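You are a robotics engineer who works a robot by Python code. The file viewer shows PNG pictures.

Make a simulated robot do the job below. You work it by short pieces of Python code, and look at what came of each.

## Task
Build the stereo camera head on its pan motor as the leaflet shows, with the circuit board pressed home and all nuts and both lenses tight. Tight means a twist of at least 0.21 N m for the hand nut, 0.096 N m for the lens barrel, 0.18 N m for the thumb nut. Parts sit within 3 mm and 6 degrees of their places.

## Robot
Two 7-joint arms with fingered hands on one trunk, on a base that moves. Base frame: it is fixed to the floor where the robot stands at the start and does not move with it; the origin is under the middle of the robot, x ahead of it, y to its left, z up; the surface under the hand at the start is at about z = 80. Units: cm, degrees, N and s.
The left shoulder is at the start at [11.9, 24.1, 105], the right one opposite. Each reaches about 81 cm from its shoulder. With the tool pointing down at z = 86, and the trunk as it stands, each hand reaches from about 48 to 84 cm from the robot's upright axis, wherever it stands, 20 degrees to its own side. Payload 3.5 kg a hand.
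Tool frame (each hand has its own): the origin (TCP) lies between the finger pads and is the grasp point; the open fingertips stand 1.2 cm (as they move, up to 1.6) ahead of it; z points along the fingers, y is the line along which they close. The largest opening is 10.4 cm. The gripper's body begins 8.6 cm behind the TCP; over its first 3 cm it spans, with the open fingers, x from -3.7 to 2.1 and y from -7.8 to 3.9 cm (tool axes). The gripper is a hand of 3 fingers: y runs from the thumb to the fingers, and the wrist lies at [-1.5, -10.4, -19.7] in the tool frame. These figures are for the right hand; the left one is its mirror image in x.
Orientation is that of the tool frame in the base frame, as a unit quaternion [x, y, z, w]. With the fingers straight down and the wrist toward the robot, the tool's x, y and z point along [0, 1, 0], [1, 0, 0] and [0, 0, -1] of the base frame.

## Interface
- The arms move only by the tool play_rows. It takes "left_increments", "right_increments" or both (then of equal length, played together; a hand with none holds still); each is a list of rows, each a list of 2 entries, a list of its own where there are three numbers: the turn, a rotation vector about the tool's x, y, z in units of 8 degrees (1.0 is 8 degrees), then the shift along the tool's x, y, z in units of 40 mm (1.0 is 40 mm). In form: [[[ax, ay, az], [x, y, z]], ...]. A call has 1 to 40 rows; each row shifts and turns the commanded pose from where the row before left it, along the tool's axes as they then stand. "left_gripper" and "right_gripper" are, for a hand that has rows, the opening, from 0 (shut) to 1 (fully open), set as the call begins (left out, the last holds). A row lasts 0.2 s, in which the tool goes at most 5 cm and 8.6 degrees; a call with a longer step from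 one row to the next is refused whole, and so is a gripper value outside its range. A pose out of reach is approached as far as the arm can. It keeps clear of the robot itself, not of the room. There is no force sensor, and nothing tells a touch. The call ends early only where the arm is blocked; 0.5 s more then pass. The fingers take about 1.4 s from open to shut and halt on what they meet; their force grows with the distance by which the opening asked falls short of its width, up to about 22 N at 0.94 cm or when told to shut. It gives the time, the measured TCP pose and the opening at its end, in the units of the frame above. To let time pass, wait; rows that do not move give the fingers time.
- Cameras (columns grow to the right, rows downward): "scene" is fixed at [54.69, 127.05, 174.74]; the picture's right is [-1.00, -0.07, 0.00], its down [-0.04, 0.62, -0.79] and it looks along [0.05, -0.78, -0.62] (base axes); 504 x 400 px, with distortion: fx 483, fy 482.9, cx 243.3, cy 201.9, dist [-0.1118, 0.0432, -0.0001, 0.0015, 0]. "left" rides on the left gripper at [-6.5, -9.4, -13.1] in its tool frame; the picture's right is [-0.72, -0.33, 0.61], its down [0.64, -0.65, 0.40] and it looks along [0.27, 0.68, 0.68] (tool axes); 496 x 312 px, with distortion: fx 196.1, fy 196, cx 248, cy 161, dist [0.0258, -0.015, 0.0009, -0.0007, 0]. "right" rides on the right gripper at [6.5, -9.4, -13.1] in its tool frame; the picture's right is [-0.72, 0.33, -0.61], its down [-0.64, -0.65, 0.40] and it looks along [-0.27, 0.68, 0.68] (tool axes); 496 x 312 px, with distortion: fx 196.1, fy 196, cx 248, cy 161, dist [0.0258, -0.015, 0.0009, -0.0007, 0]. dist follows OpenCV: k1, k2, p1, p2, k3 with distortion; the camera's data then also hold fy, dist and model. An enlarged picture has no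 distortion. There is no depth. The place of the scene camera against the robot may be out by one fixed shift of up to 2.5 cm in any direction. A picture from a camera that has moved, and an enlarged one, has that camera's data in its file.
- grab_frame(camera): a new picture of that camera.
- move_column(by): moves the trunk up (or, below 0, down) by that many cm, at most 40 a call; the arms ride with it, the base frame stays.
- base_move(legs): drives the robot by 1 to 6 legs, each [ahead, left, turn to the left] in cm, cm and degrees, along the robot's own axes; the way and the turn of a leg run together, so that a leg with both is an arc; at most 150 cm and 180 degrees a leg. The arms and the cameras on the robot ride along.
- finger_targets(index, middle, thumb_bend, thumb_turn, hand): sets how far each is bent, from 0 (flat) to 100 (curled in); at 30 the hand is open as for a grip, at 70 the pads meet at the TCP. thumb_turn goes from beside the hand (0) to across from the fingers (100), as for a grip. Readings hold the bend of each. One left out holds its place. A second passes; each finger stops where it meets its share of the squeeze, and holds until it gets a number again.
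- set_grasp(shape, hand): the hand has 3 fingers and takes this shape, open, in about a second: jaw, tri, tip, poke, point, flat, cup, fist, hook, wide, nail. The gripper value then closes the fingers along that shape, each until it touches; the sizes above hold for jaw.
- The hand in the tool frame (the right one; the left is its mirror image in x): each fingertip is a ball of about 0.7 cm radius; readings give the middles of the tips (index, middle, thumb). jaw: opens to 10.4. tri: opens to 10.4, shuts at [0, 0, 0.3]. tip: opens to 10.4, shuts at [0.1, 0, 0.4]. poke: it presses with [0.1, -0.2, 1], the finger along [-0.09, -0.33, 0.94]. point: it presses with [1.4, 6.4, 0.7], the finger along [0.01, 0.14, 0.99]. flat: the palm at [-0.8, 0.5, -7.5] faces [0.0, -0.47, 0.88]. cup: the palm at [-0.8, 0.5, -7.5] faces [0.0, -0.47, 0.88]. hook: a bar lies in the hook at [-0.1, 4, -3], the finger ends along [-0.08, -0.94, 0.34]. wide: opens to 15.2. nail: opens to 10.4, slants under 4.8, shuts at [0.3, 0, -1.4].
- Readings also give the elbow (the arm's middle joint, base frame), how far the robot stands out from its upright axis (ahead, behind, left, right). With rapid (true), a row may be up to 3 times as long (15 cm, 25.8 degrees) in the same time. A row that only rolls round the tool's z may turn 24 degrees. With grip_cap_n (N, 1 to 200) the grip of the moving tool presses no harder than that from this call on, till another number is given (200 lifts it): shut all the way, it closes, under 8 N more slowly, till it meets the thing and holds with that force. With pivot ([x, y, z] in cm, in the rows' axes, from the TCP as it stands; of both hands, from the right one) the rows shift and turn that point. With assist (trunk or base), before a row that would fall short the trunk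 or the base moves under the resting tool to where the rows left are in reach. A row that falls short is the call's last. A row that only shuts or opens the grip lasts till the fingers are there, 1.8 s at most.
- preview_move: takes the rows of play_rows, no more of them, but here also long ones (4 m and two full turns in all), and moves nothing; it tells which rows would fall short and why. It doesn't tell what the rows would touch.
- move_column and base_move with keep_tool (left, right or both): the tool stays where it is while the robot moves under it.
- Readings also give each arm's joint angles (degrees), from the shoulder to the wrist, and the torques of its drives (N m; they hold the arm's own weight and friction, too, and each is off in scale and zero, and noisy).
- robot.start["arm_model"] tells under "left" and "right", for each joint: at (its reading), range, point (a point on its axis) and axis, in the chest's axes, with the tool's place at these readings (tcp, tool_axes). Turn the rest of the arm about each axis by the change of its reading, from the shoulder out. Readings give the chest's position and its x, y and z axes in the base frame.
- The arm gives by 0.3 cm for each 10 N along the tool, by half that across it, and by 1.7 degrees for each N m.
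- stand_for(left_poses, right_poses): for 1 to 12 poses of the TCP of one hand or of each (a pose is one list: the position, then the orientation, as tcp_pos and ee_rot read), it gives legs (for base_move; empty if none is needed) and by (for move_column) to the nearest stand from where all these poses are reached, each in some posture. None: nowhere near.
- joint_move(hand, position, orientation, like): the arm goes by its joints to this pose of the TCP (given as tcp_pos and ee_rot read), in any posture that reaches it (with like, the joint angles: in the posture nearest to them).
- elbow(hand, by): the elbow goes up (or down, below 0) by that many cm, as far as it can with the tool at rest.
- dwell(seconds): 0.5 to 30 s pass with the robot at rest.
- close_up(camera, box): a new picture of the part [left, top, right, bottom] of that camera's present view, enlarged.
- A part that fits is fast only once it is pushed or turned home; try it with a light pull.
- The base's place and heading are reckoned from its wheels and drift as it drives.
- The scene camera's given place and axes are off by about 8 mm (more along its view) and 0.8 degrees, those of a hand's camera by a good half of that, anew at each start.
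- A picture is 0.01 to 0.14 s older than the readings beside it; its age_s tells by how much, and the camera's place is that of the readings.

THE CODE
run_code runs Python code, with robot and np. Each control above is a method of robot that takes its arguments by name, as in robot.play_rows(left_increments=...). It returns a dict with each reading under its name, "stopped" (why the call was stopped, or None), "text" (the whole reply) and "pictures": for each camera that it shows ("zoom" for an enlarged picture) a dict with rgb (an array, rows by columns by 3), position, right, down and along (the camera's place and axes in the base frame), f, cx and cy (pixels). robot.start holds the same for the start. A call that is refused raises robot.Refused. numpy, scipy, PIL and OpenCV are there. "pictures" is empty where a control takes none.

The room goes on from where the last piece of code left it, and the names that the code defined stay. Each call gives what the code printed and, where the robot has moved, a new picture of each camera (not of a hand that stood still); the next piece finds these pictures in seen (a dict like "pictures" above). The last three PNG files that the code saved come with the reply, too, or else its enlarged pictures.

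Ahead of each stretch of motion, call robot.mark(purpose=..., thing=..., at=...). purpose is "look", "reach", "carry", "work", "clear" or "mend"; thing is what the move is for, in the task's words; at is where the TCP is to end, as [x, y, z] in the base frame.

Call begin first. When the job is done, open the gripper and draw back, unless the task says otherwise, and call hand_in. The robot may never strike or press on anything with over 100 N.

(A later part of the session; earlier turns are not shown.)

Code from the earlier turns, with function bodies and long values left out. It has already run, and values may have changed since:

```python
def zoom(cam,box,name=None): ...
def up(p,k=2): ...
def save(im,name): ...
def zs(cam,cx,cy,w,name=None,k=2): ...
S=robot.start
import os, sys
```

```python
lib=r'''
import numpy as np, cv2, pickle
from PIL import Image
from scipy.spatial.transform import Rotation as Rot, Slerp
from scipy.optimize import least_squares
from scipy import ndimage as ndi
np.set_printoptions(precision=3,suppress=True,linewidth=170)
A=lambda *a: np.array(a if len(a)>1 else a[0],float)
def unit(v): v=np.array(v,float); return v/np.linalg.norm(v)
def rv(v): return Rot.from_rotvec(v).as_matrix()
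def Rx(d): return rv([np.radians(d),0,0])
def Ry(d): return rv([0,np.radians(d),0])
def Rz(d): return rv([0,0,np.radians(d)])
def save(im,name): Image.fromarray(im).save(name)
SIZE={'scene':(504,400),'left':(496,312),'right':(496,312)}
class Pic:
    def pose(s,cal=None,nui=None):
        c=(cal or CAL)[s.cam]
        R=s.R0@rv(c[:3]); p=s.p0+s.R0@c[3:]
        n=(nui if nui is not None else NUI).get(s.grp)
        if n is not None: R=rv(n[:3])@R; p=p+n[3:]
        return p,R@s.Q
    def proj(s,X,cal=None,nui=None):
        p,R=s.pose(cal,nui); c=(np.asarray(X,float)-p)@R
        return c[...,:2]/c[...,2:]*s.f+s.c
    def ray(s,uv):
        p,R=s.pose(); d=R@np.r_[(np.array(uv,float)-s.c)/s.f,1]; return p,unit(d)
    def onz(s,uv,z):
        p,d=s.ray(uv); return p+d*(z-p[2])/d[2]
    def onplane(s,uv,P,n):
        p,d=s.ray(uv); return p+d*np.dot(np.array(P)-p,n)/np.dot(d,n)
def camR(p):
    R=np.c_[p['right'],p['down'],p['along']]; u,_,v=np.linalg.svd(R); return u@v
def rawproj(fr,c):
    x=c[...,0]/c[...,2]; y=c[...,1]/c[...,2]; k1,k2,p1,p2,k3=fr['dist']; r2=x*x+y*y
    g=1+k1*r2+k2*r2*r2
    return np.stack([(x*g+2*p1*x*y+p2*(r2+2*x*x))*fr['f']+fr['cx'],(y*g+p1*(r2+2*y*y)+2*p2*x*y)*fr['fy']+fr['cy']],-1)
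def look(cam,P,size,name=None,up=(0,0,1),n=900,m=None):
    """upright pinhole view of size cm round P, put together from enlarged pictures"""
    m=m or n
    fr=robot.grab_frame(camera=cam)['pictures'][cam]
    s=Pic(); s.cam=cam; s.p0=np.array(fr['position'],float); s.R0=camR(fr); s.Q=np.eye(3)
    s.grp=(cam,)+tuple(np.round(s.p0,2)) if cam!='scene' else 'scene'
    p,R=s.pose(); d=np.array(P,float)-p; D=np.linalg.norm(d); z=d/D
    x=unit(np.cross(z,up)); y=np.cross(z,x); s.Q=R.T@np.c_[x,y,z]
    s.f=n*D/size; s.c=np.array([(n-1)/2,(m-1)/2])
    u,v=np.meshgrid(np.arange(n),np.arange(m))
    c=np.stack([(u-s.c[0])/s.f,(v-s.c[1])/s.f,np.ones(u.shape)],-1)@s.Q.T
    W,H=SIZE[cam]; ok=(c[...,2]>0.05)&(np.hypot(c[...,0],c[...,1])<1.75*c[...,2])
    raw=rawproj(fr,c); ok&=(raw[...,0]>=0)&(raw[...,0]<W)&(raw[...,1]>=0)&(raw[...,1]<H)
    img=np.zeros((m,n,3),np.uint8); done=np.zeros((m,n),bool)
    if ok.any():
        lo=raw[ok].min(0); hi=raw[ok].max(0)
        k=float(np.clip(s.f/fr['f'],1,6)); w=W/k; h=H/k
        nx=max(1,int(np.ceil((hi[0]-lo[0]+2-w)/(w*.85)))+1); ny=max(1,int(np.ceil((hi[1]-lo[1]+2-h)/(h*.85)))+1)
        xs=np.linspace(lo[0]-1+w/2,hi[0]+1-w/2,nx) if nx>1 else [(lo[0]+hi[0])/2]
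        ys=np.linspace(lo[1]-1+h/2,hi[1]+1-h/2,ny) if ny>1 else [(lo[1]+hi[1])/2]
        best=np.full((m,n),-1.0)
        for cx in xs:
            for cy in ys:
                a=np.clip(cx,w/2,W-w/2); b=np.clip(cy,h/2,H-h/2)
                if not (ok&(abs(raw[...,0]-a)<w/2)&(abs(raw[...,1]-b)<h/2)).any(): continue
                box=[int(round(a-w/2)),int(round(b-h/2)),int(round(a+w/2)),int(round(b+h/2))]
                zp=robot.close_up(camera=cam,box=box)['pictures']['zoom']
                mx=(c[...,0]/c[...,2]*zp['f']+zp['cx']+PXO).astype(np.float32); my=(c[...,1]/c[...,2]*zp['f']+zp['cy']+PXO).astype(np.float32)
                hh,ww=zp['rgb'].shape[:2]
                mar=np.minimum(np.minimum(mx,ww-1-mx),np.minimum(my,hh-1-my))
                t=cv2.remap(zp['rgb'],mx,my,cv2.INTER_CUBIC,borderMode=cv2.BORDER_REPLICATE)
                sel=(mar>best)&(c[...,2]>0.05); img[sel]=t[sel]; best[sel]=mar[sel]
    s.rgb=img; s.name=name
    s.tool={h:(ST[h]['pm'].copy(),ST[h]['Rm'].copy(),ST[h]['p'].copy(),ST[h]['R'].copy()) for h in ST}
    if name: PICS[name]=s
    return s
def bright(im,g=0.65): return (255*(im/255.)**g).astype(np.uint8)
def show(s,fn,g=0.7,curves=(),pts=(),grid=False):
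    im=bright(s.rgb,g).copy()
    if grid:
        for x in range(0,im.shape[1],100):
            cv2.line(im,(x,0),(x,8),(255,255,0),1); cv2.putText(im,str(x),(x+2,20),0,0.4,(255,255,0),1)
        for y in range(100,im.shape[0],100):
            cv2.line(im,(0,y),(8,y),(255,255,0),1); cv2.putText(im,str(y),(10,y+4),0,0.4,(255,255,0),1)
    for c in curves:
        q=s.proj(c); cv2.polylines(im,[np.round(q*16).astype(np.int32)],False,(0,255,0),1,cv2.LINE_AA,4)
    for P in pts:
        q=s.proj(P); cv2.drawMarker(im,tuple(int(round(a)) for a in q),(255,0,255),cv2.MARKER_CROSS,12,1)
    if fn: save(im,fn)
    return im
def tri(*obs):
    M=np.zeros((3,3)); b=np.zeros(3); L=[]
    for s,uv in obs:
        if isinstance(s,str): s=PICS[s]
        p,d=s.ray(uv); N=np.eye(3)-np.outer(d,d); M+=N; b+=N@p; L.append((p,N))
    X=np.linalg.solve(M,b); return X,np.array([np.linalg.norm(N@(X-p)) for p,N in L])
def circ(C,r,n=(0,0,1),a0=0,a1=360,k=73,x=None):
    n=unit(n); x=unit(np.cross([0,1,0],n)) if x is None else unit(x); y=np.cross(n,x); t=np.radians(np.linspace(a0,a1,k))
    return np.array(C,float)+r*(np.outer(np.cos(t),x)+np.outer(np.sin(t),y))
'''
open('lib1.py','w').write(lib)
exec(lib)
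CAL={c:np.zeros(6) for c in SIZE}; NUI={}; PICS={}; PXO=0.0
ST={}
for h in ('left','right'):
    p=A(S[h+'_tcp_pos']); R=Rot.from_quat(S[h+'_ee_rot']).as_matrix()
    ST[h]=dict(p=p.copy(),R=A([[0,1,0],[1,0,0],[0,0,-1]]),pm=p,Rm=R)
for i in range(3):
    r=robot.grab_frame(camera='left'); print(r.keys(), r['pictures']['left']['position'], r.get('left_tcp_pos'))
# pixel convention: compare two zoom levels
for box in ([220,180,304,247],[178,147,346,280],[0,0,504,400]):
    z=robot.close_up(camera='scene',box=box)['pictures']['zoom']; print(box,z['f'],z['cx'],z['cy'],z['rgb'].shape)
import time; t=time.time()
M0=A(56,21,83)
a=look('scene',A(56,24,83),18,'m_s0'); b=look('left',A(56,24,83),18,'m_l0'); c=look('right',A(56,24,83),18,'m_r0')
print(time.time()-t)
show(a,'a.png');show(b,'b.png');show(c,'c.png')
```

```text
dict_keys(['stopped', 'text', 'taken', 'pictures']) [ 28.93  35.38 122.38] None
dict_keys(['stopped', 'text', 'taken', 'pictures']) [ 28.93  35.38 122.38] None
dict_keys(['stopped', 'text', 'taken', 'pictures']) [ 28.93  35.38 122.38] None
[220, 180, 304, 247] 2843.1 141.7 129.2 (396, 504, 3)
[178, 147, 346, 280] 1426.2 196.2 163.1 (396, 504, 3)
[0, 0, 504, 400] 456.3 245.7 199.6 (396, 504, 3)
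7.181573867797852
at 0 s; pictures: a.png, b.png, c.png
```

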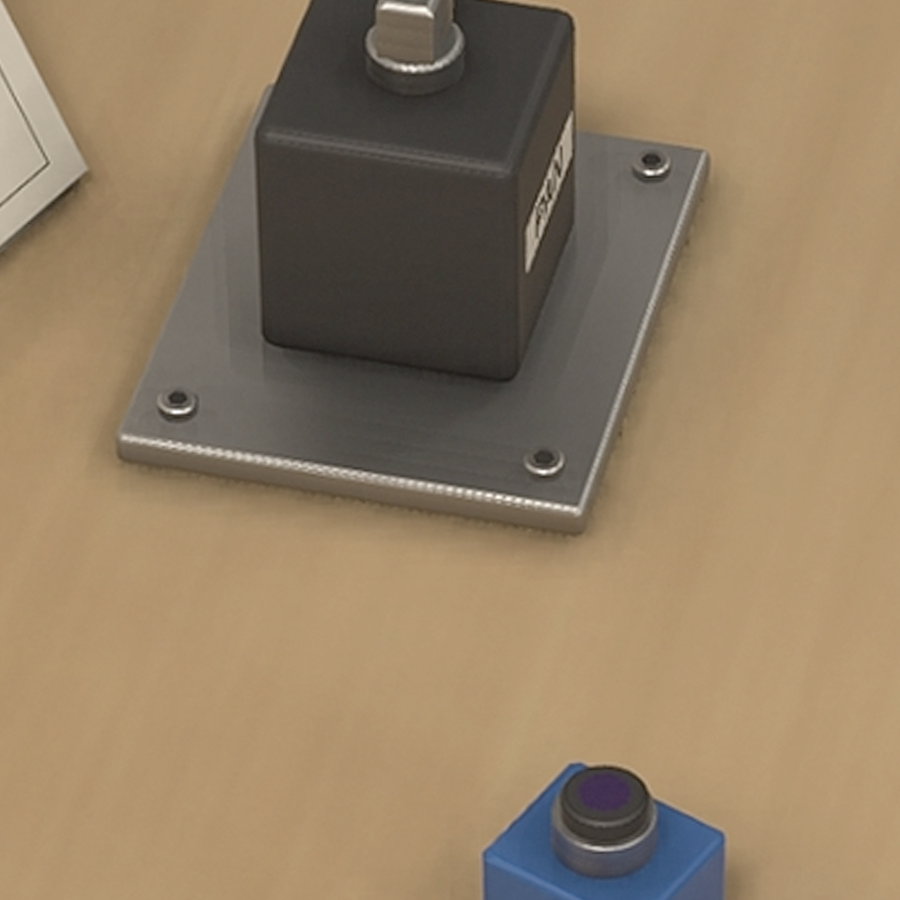

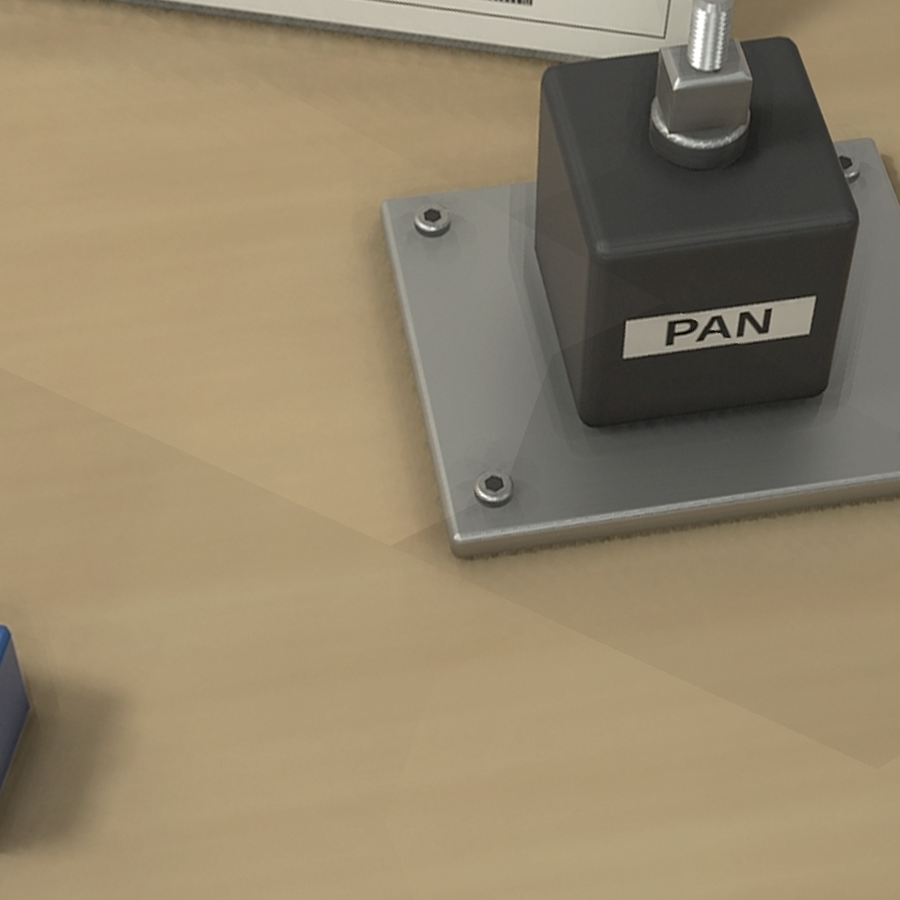

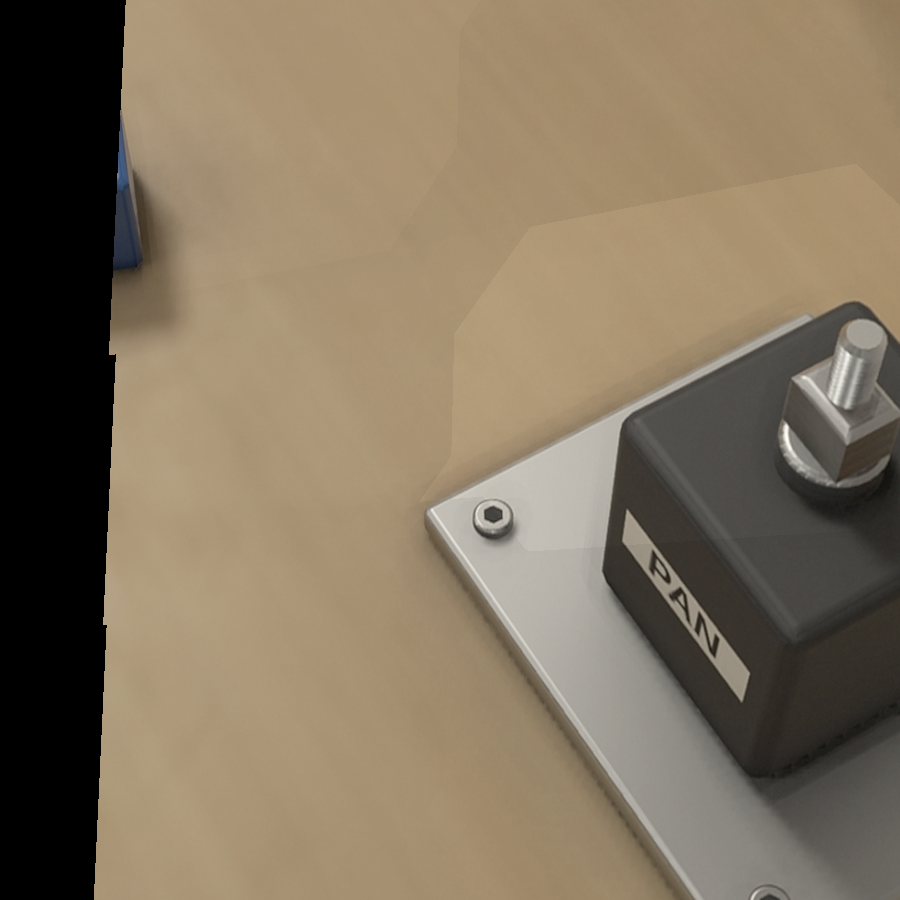

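```python
lib=lib.replace("sel=(mar>best)&(c[...,2]>0.05); img[sel]=t[sel]","""ov=(mar>2)&(best>2)&(c[...,2]>0.05)
                if ov.sum()>300: t=np.clip(t*(img[ov].mean(0)/np.maximum(t[ov].mean(0),1)),0,255).astype(np.uint8)
                sel=(mar>best)&(c[...,2]>0.05); img[sel]=t[sel]""")
open('lib1.py','w').write(lib); exec(lib)
for cam,b1,b2 in (('scene',[140,180,224,247],[14,80,350,346]),('left',[250,30,333,82],[130,0,460,208])):
    z1=robot.close_up(camera=cam,box=b1)['pictures']['zoom']; z2=robot.close_up(camera=cam,box=b2)['pictures']['zoom']
    h,w=z1['rgb'].shape[:2]; u,v=np.meshgrid(np.arange(w),np.arange(h)); k=z2['f']/z1['f']
    t=cv2.remap(z2['rgb'],((u-z1['cx'])*k+z2['cx']).astype(np.float32),((v-z1['cy'])*k+z2['cy']).astype(np.float32),cv2.INTER_CUBIC)
    g1=cv2.GaussianBlur(z1['rgb'].mean(2).astype(np.float32),(0,0),2.5); g2=t.mean(2).astype(np.float32)
    W=np.eye(2,3,dtype=np.float32); cc,W=cv2.findTransformECC(g1,g2,W,cv2.MOTION_TRANSLATION)
    print(cam,1/k,cc,W[:,2], 'expected if half-pixel',-0.5/k+0.5)
Pm,_=tri((a,(543,457)),(b,(494,483)),(c,(493,514))); print(Pm,_)
Pm=A(57.5,18,84)
a=look('scene',Pm,16,'m_s0'); b=look('left',Pm,17,'m_l0'); c=look('right',Pm,18,'m_r0')
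show(a,'a.png');show(b,'b.png');show(c,'c.png')
```

```text
scene 4.079216477027222 0.9570074688093897 [-1.067 -0.478] expected if half-pixel -1.539608238513611
left 4.042181069958847 0.9599232248516217 [-1.159 -1.228] expected if half-pixel -1.5210905349794235
[55.087 23.028 82.297] [0.997 0.374 0.876]
at 0 s; pictures: a.png, b.png, c.png
```

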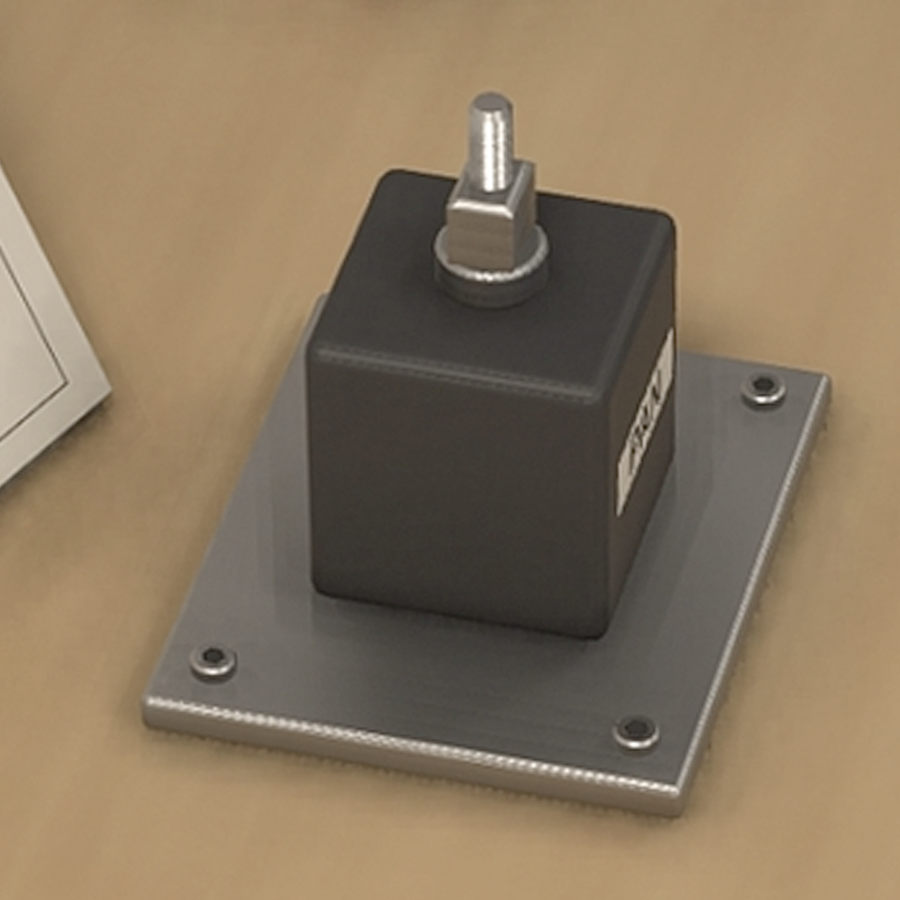

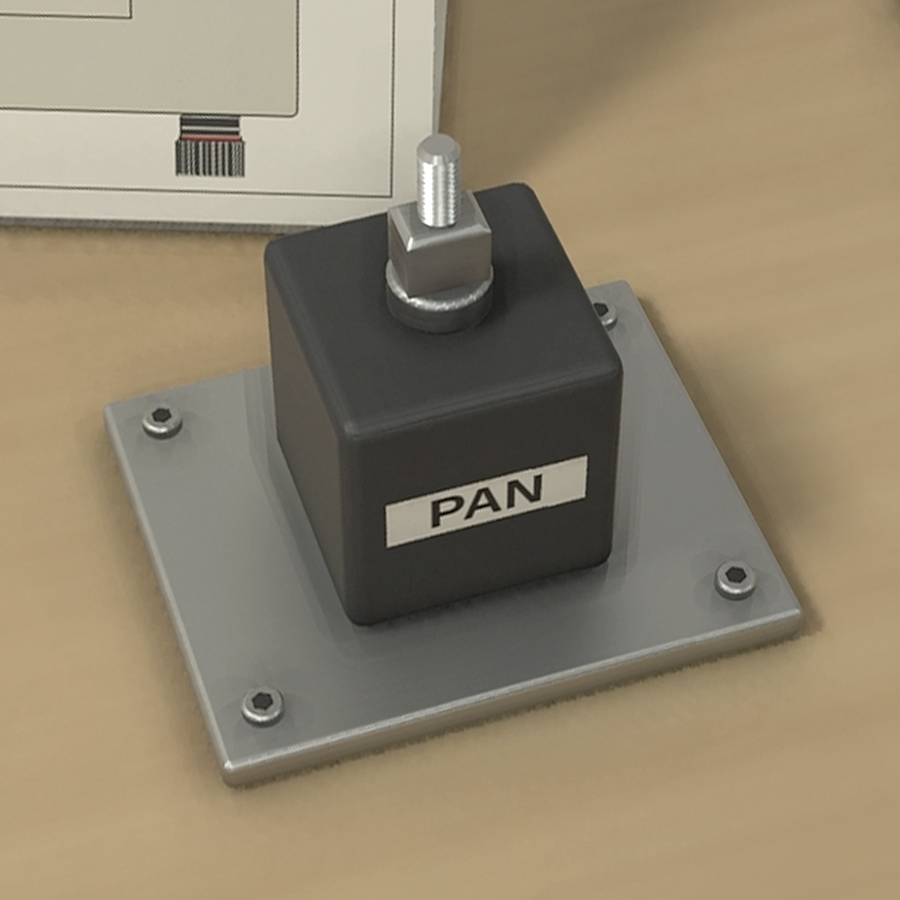

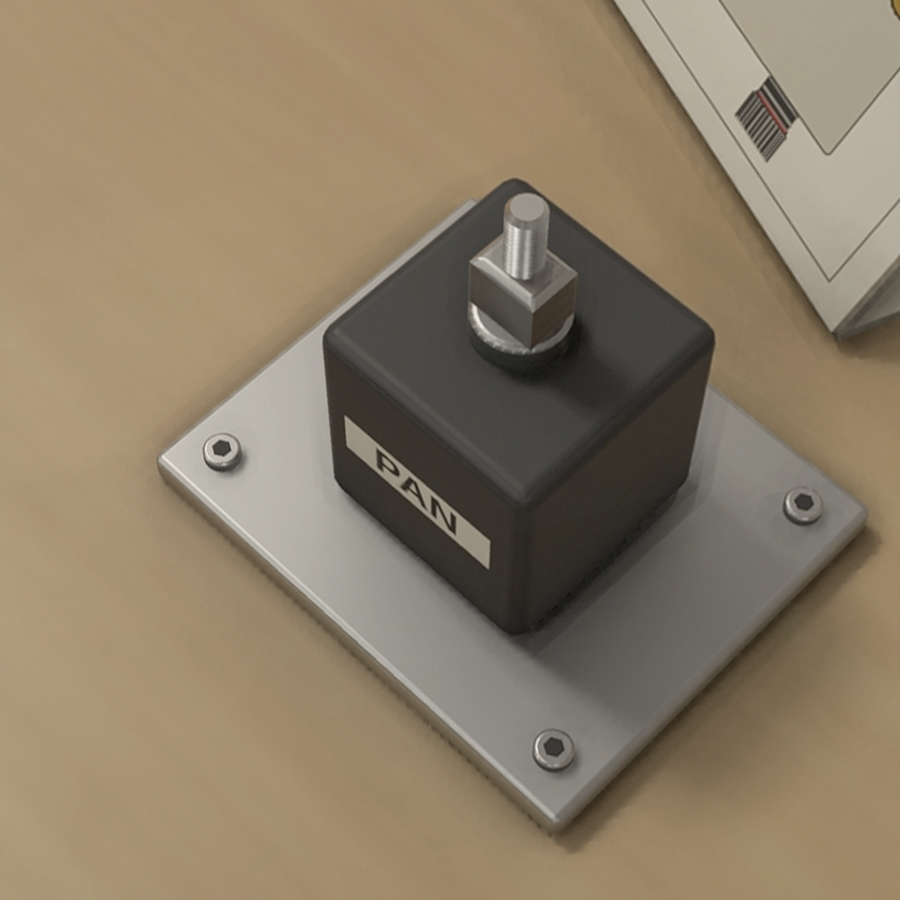

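```python
PXO=-0.5
def raw_onz(cam,uv,z):
    fr=S['pictures'][cam]; K=A([[fr['f'],0,fr['cx']],[0,fr['fy'],fr['cy']],[0,0,1]])
    x=cv2.undistortPoints(A([[uv]]),K,fr['dist'])[0,0]; d=camR(fr)@np.r_[x,1]; p=fr['position']; return p+d*(z-p[2])/d[2]
for nme,uv in dict(bearing=(267,305),camL=(273,263),tnL=(216,298),lensL=(230,330),red=(184,320),hn=(153,317),tray=(299,168),camR=(286,138),board=(259,157),lensR=(257,181),tnR=(240,182),cover=(222,155)).items():
    print(nme,raw_onz('scene',uv,82))
a=look('scene',A(58.5,46,82),26,'p_s0'); b=look('left',A(58.5,45,82),26,'p_l0'); c=look('scene',A(74,52,82),18,'p_s1')
show(a,'a.png');show(b,'b.png');show(c,'c.png')
```

```text
bearing [54.064 49.659 82.   ]
camL [52.881 35.097 82.   ]
tnL [66.803 48.282 82.   ]
lensL [62.472 57.764 82.   ]
red [73.685 55.652 82.   ]
hn [81.292 55.343 82.   ]
tray [ 44.852 -10.904  82.   ]
camR [ 49.229 -30.711  82.   ]
board [ 58.798 -16.884  82.   ]
lensR [58.855 -2.3   82.   ]
tnR [64.399 -1.364 82.   ]
cover [ 71.976 -17.322  82.   ]
at 0 s; pictures: a.png, b.png, c.png
```

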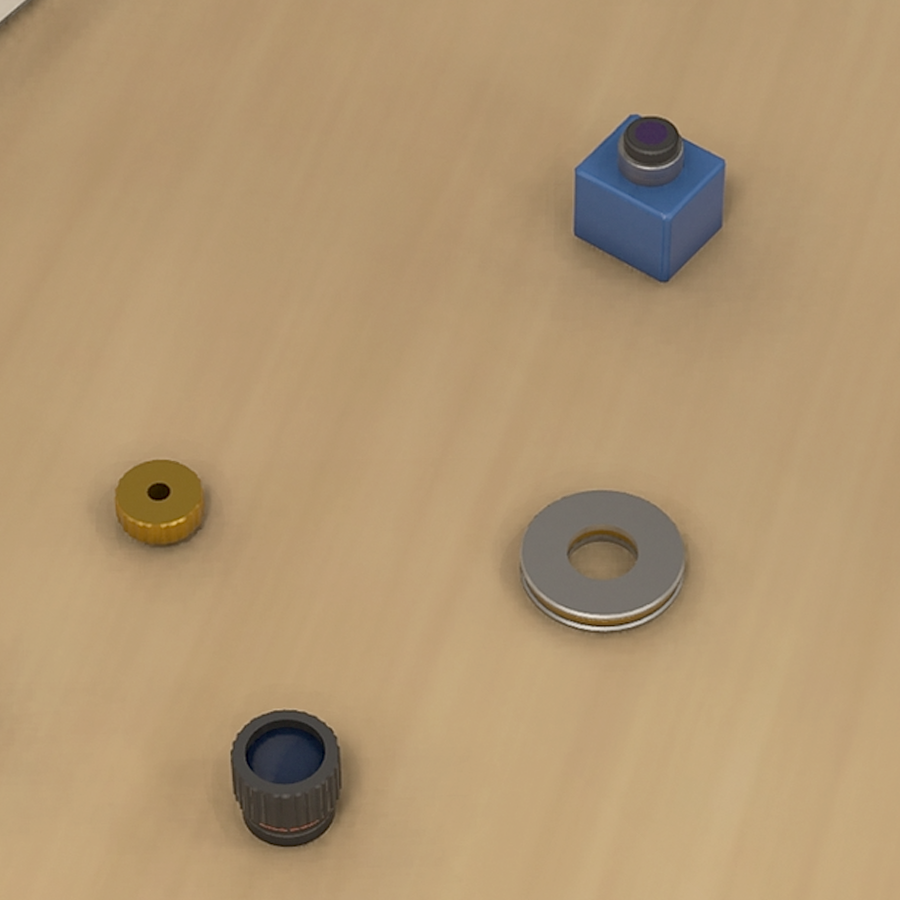

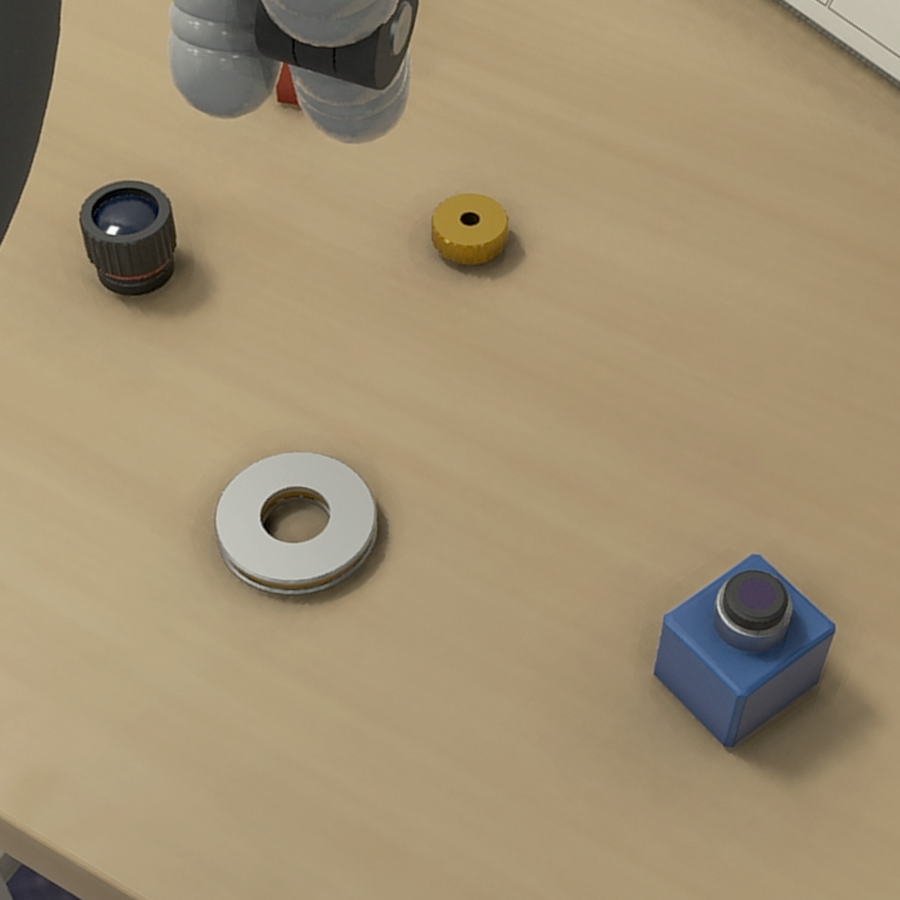

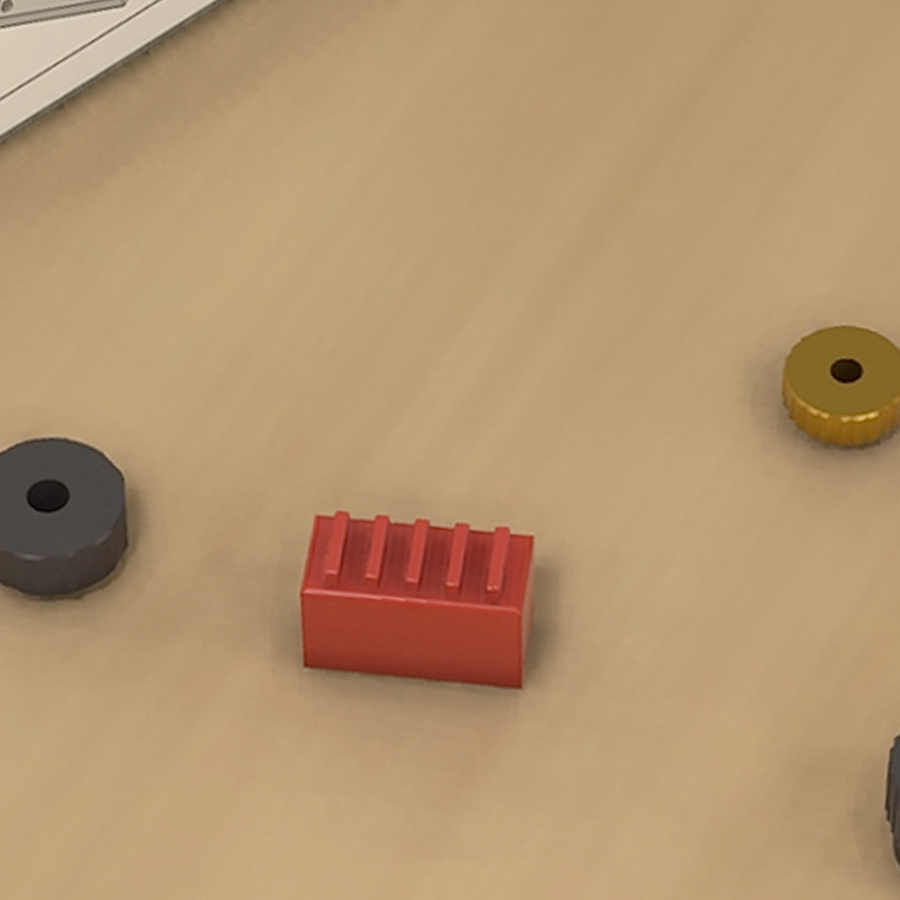

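```python
a=look('scene',A(65,0,82),20,'q_s0'); b=look('left',A(66,0,82),16,'q_l0'); c=look('right',A(65,0,82),20,'q_r0')
show(a,'a.png');show(b,'b.png');show(c,'c.png')
```

```text
at 0 s; pictures: a.png, b.png, c.png
```

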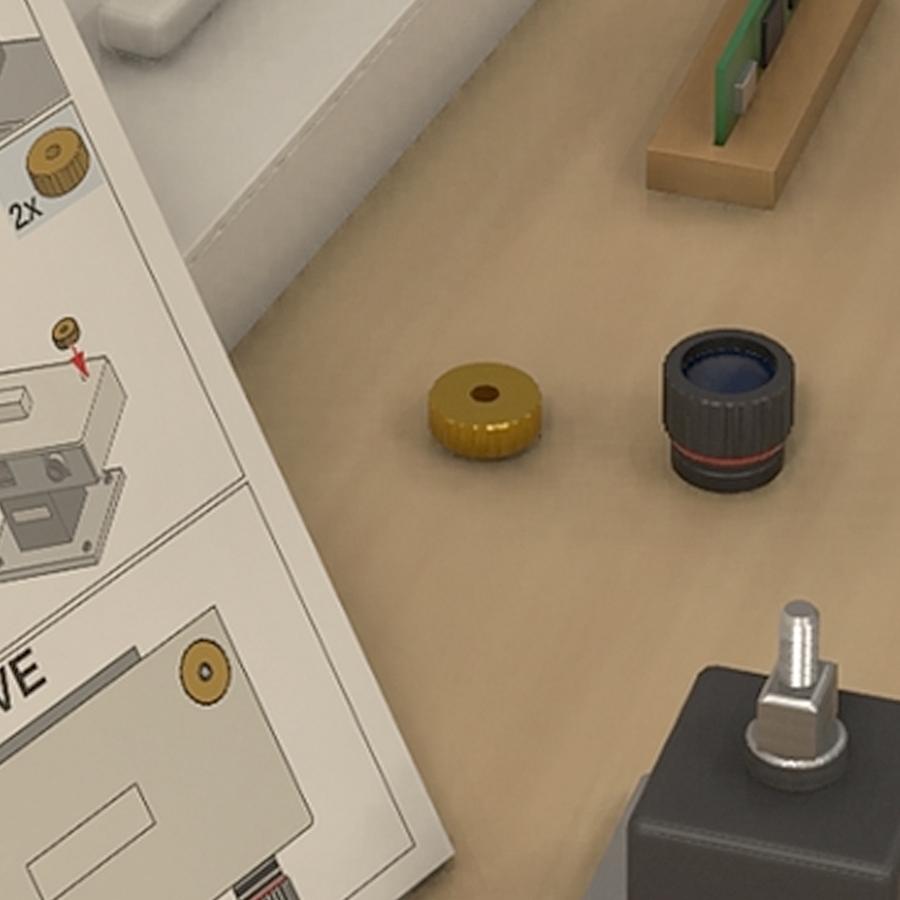

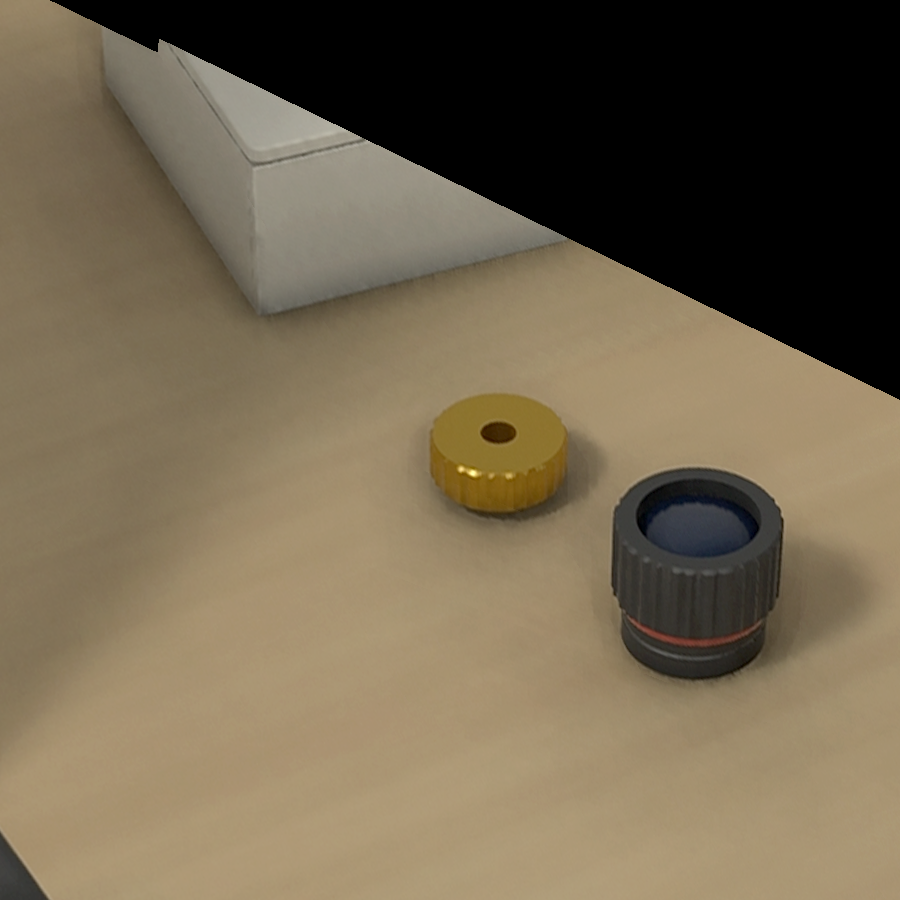

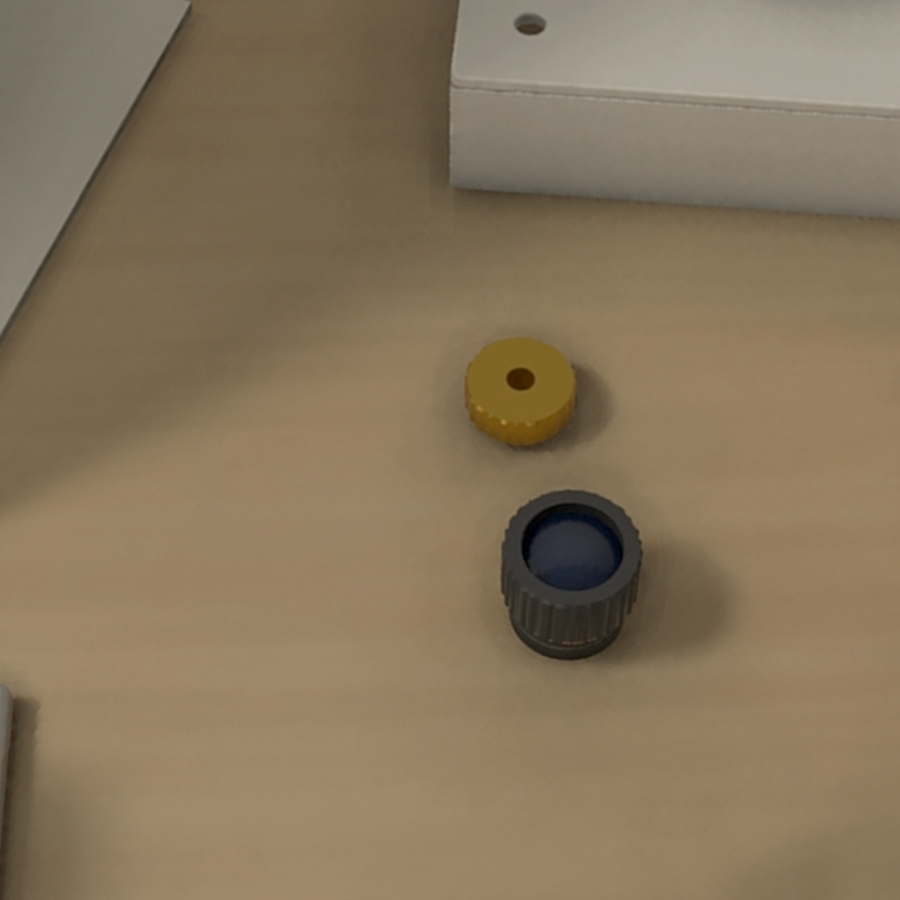

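```python
a=look('scene',A(48,-5,83),17,'t_s0'); b=look('right',A(48,-7,82),26,'t_r0'); c=look('scene',A(56,-15,83),20,'t_s1')
show(a,'a.png');show(b,'b.png');show(c,'c.png')
```

```text
at 0 s; pictures: a.png, b.png, c.png
```

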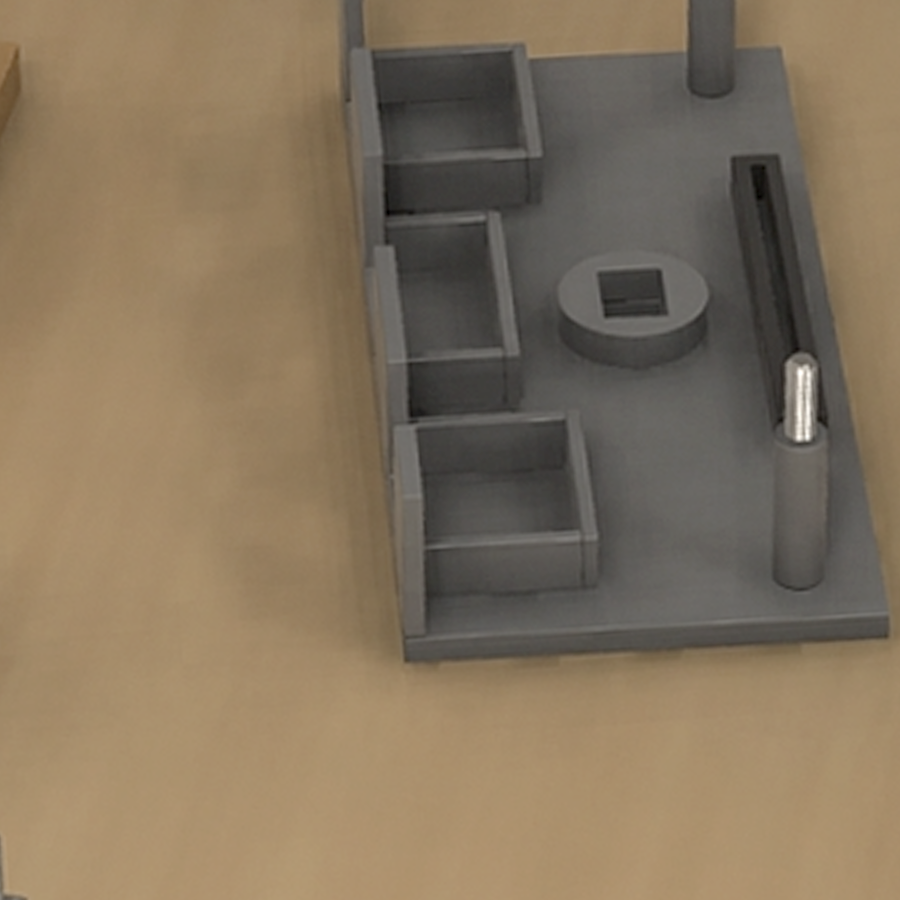

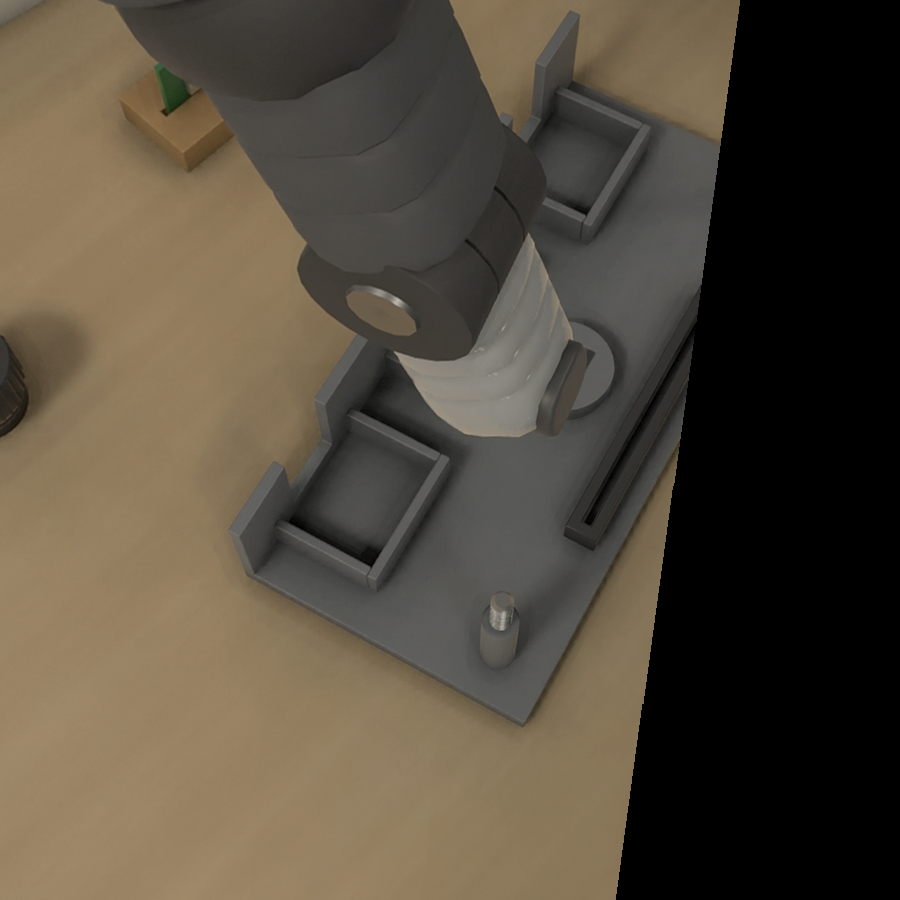

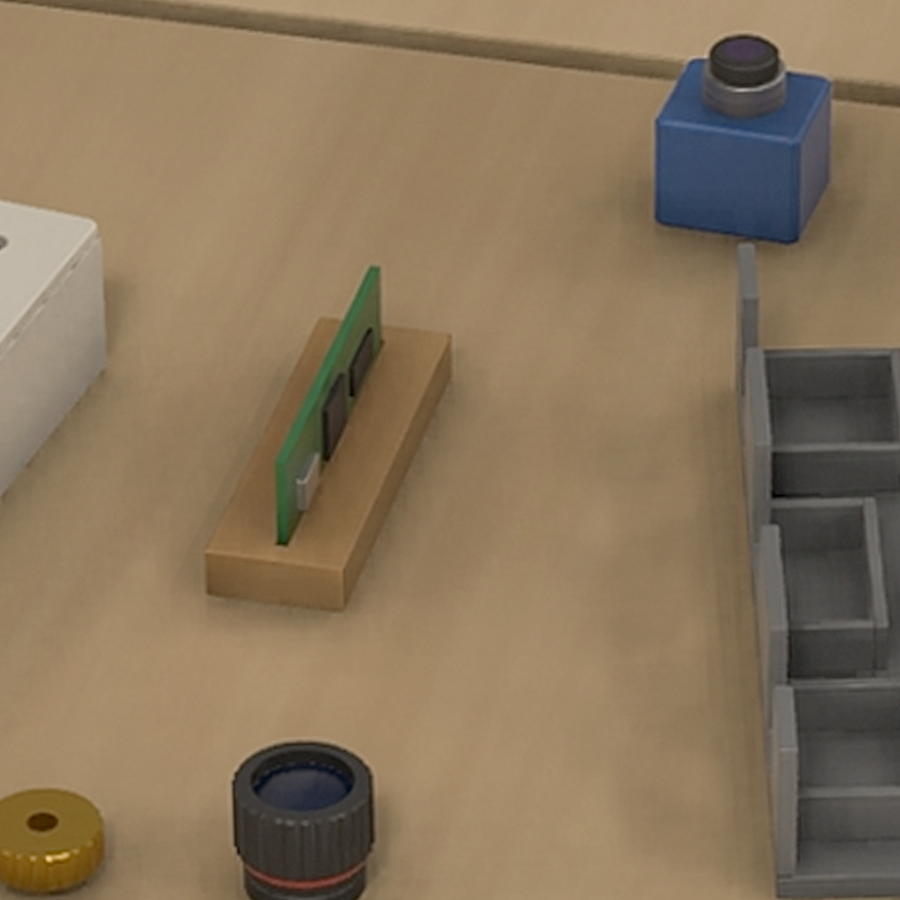

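```python
lib2=r'''
def blob(pn,uv,r,dark=True):
    s=PICS[pn]; g=cv2.GaussianBlur(s.rgb.astype(np.float32).mean(2),(0,0),0.8); x,y=int(round(uv[0])),int(round(uv[1])); R=int(r*1.5)+2
    w=g[y-R:y+R+1,x-R:x+R+1]; w=w if dark else 255-w
    yy,xx=np.mgrid[-R:R+1,-R:R+1]; rr=np.hypot(xx,yy)
    lo=np.median(w[rr<r*0.4]); hi=np.percentile(w[(rr>r*1.1)&(rr<r*1.45)],40)
    lab,_=ndi.label((w<(lo+hi)/2)&(rr<r*1.4)); m=ndi.binary_fill_holes(lab==lab[R,R]) 
    o=np.array([x+xx[m].mean(),y+yy[m].mean()])
    if lab[R,R]==0 or np.linalg.norm(o-uv)>r*0.5: print('blob?',pn,uv,o); return np.array(uv,float)
    return o
def obs(name,pn,uv,r=None,sig=None):
    if r: uv=blob(pn,uv,r)
    OBS.setdefault(name,{})[pn]=(np.array(uv,float),sig or (0.7 if r else 1.5))
def ba(verbose=True,nsig=(0.0012,0.05)):
    names=[n for n in OBS if len({PICS[p].grp for p in OBS[n]})>1]
    X0=np.array([tri(*[(p,o[0]) for p,o in OBS[n].items()])[0] for n in names])
    grps=sorted({PICS[p].grp for n in names for p in OBS[n]}-{'scene'},key=str); cams=['scene','left','right']
    ng=len(grps)
    def unpack(x):
        return {c:x[6*i:6*i+6] for i,c in enumerate(cams)},{g:x[18+6*i:24+6*i] for i,g in enumerate(grps)},x[18+6*ng:].reshape(-1,3)
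    bypic={}
    for i,n in enumerate(names):
        for p,(uv,sg) in OBS[n].items(): bypic.setdefault(p,[]).append((i,uv,sg))
    bp={p:(np.array([a[0] for a in l]),np.array([a[1] for a in l]),np.array([a[2] for a in l])) for p,l in bypic.items()}
    def res(x):
        cal,nui,X=unpack(x); r=[]
        for p,(ii,uv,sg) in bp.items():
            e=((PICS[p].proj(X[ii],cal,nui)-uv)/sg[:,None]).ravel(); r.append(e/(1+(e/3)**2)**.25)
        r+= [cal['scene'][:3]/0.012,cal['scene'][3:]/1.6]
        for c in cams[1:]: r+=[cal[c][:3]/0.006,cal[c][3:]/0.35]
        for g in grps: r+=[nui[g][:3]/nsig[0],nui[g][3:]/nsig[1]]
        for G in LEVEL:
            z=np.array([X[names.index(n),2] for n in G if n in names])
            if len(z)>1: r.append((z-z.mean())/0.015)
        for f in EXTRA: r.append(np.ravel(f(cal,nui,dict(zip(names,X)))))
        return np.concatenate(r)
    x0=np.r_[np.concatenate([CAL[c] for c in cams]),np.concatenate([NUI.get(g,np.zeros(6)) for g in grps]),X0.ravel()]
    o=least_squares(res,x0,x_scale='jac',max_nfev=30); cal,nui,X=unpack(o.x)
    sd=np.sqrt(np.diag(np.linalg.inv(o.jac.T@o.jac))); sc,_,sX=unpack(sd)
    CAL.update({c:v.copy() for c,v in cal.items()}); NUI.update({g:v.copy() for g,v in nui.items()}); PT.update(zip(names,X))
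    print('cost',round(2*o.cost,1),'dof',len(o.fun)-len(o.x))
    for c in cams: print(c,np.degrees(cal[c][:3]),cal[c][3:],'+-',np.degrees(sc[c][:3]),sc[c][3:])
    for i,n in enumerate(names):
        e={p:np.round(PICS[p].proj(X[i])-uv,1).tolist() for p,(uv,sg) in OBS[n].items()}
        if verbose: print(n,X[i],sX[i],{p:v for p,v in e.items() if verbose==2 or max(map(abs,v))>2.5})
'''
exec(lib2); OBS={}; PT={}; EXTRA=[]
# screws: FL (front left as seen from robot), FR, BL, BR
obs('sFL','m_s0',(635,728),9); obs('sFL','m_l0',(262,702),10); obs('sFL','m_r0',(222,448),9)
obs('sFR','m_s0',(763,385),9); obs('sFR','m_l0',(736,575),10); obs('sFR','m_r0',(554,747),10)
obs('sBL','m_s0',(212,656),9); obs('sBL','m_l0',(161,415),9)
obs('sBR','m_r0',(804,502),9); obs('sBR','m_l0',(599,309),sig=2.5)
obs('stud','m_s0',(490,102)); obs('stud','m_l0',(438,146)); obs('stud','m_r0',(527,209)); obs('stud','q_s0',(799,608.5))
obs('lab1','m_l0',(385,505)); obs('lab1','m_r0',(344,415)); obs('lab1','m_s0',(618,463),sig=3)
obs('lab2','m_l0',(387,547)); obs('lab2','m_r0',(346,445)); obs('lab2','m_s0',(617,516),sig=3)
obs('lab3','m_l0',(588,455)); obs('lab3','m_r0',(490,539)); obs('lab3','m_s0',(673,328),sig=3)
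obs('lab4','m_l0',(585,498)); obs('lab4','m_r0',(490,569))
obs('leaf1','m_s0',(67,383)); obs('leaf1','m_l0',(391,196)); obs('leaf1','m_r0',(831,281)); obs('leaf1','q_s0',(414,846))
obs('tnL','p_s0',(159,491),11); obs('tnL','p_l0',(470,218),9); obs('tnL','p_s1',(846,370),15)
obs('bear','p_s0',(602.5,553)); obs('bear','p_l0',(295.5,514.5))
obs('lensL','p_s0',(285.5,751)); obs('lensL','p_l0',(125.5,211))
obs('camL','p_s0',(651,133)); obs('camL','p_l0',(757,593))
obs('tnR','q_s0',(484,393),13); obs('tnR','q_l0',(498,432),17); obs('tnR','q_r0',(520,378),14)
obs('lensR','q_s0',(729,366)); obs('lensR','q_l0',(698,518)); obs('lensR','q_r0',(572,546))
obs('tpA','t_s0',(801,359),sig=2); obs('tpA','t_r0',(502,602))
obs('tc1','t_s0',(888,616),sig=2); obs('tc1','t_r0',(524,719),sig=2)
obs('tc2','t_s0',(597,539),sig=2); obs('tc2','t_r0',(375,585),sig=4)
obs('bh1','t_s1',(206,553),sig=2); obs('bh1','t_r0',(121,101),sig=2)
obs('bh2','t_s1',(344,567),sig=2); obs('bh2','t_r0',(183,151),sig=2)
LEVEL=[['sFL','sFR','sBL','sBR'],['tnL','tnR'],['lensL','lensR'],['lab1','lab3'],['lab2','lab4'],['bh1','bh2']]
ba()
```

```text
cost 24.7 dof 59
scene [-0.441 -0.707  0.051] [-0.438 -0.777  0.768] +- [0.097 0.216 0.191] [0.6   0.428 1.218]
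left [ 0.221 -0.002 -0.016] [-0.239  0.006 -0.381] +- [0.192 0.162 0.169] [0.266 0.277 0.255]
right [-0.054  0.026 -0.035] [-0.181  0.075  0.395] +- [0.223 0.194 0.193] [0.281 0.275 0.271]
sFL [56.292 22.791 81.229] [0.356 0.273 0.511] {}
sFR [54.114 13.351 81.236] [0.343 0.294 0.51 ] {}
sBL [63.787 21.054 81.231] [0.413 0.285 0.511] {}
sBR [61.591 11.628 81.233] [0.399 0.312 0.511] {}
stud [58.966 17.188 90.644] [0.368 0.282 0.427] {}
lab1 [56.688 19.76  84.709] [0.356 0.276 0.479] {}
lab2 [56.689 19.763 83.489] [0.357 0.277 0.49 ] {}
lab3 [55.794 15.905 84.707] [0.351 0.285 0.479] {'m_s0': [-0.8, -2.6]}
lab4 [55.794 15.895 83.483] [0.352 0.286 0.49 ] {}
leaf1 [66.901 13.65  81.258] [0.439 0.312 0.515] {}
tnL [68.747 47.565 81.288] [0.461 0.379 0.514] {}
bear [55.949 48.872 80.876] [0.368 0.376 0.516] {}
lensL [64.212 57.721 82.768] [0.435 0.452 0.499] {}
camL [55.004 35.484 84.419] [0.349 0.295 0.484] {}
tnR [66.79  -2.21  81.287] [0.45  0.409 0.515] {}
lensR [61.304 -1.661 82.769] [0.405 0.399 0.499] {}
tpA [44.034 -2.738 85.653] [0.303 0.394 0.475] {}
tc1 [42.43  -1.586 80.567] [0.303 0.391 0.524] {}
tc2 [47.799 -2.431 81.924] [0.324 0.416 0.517] {}
bh1 [ 63.791 -12.282  81.211] [0.44  0.504 0.522] {}
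bh2 [ 60.799 -11.727  81.215] [0.416 0.495 0.522] {}
at 0 s; pictures: none, as the robot has not moved
```

```python
a=look('scene',A(35,42,115),28,'h_s0'); b=look('scene',A(47,0,113),28,'h_s1'); c=look('left',A(40,42,110),22,'h_l0')
def tips(h,r):
    return ST[h]['pm']+A(r[h+'_fingertips'])@ST[h]['Rm'].T
show(a,'a.png',pts=tips('left',S));show(b,'b.png',pts=tips('right',S));show(c,'c.png',pts=tips('left',S))
```

```text
at 0 s; pictures: a.png, b.png, c.png
```

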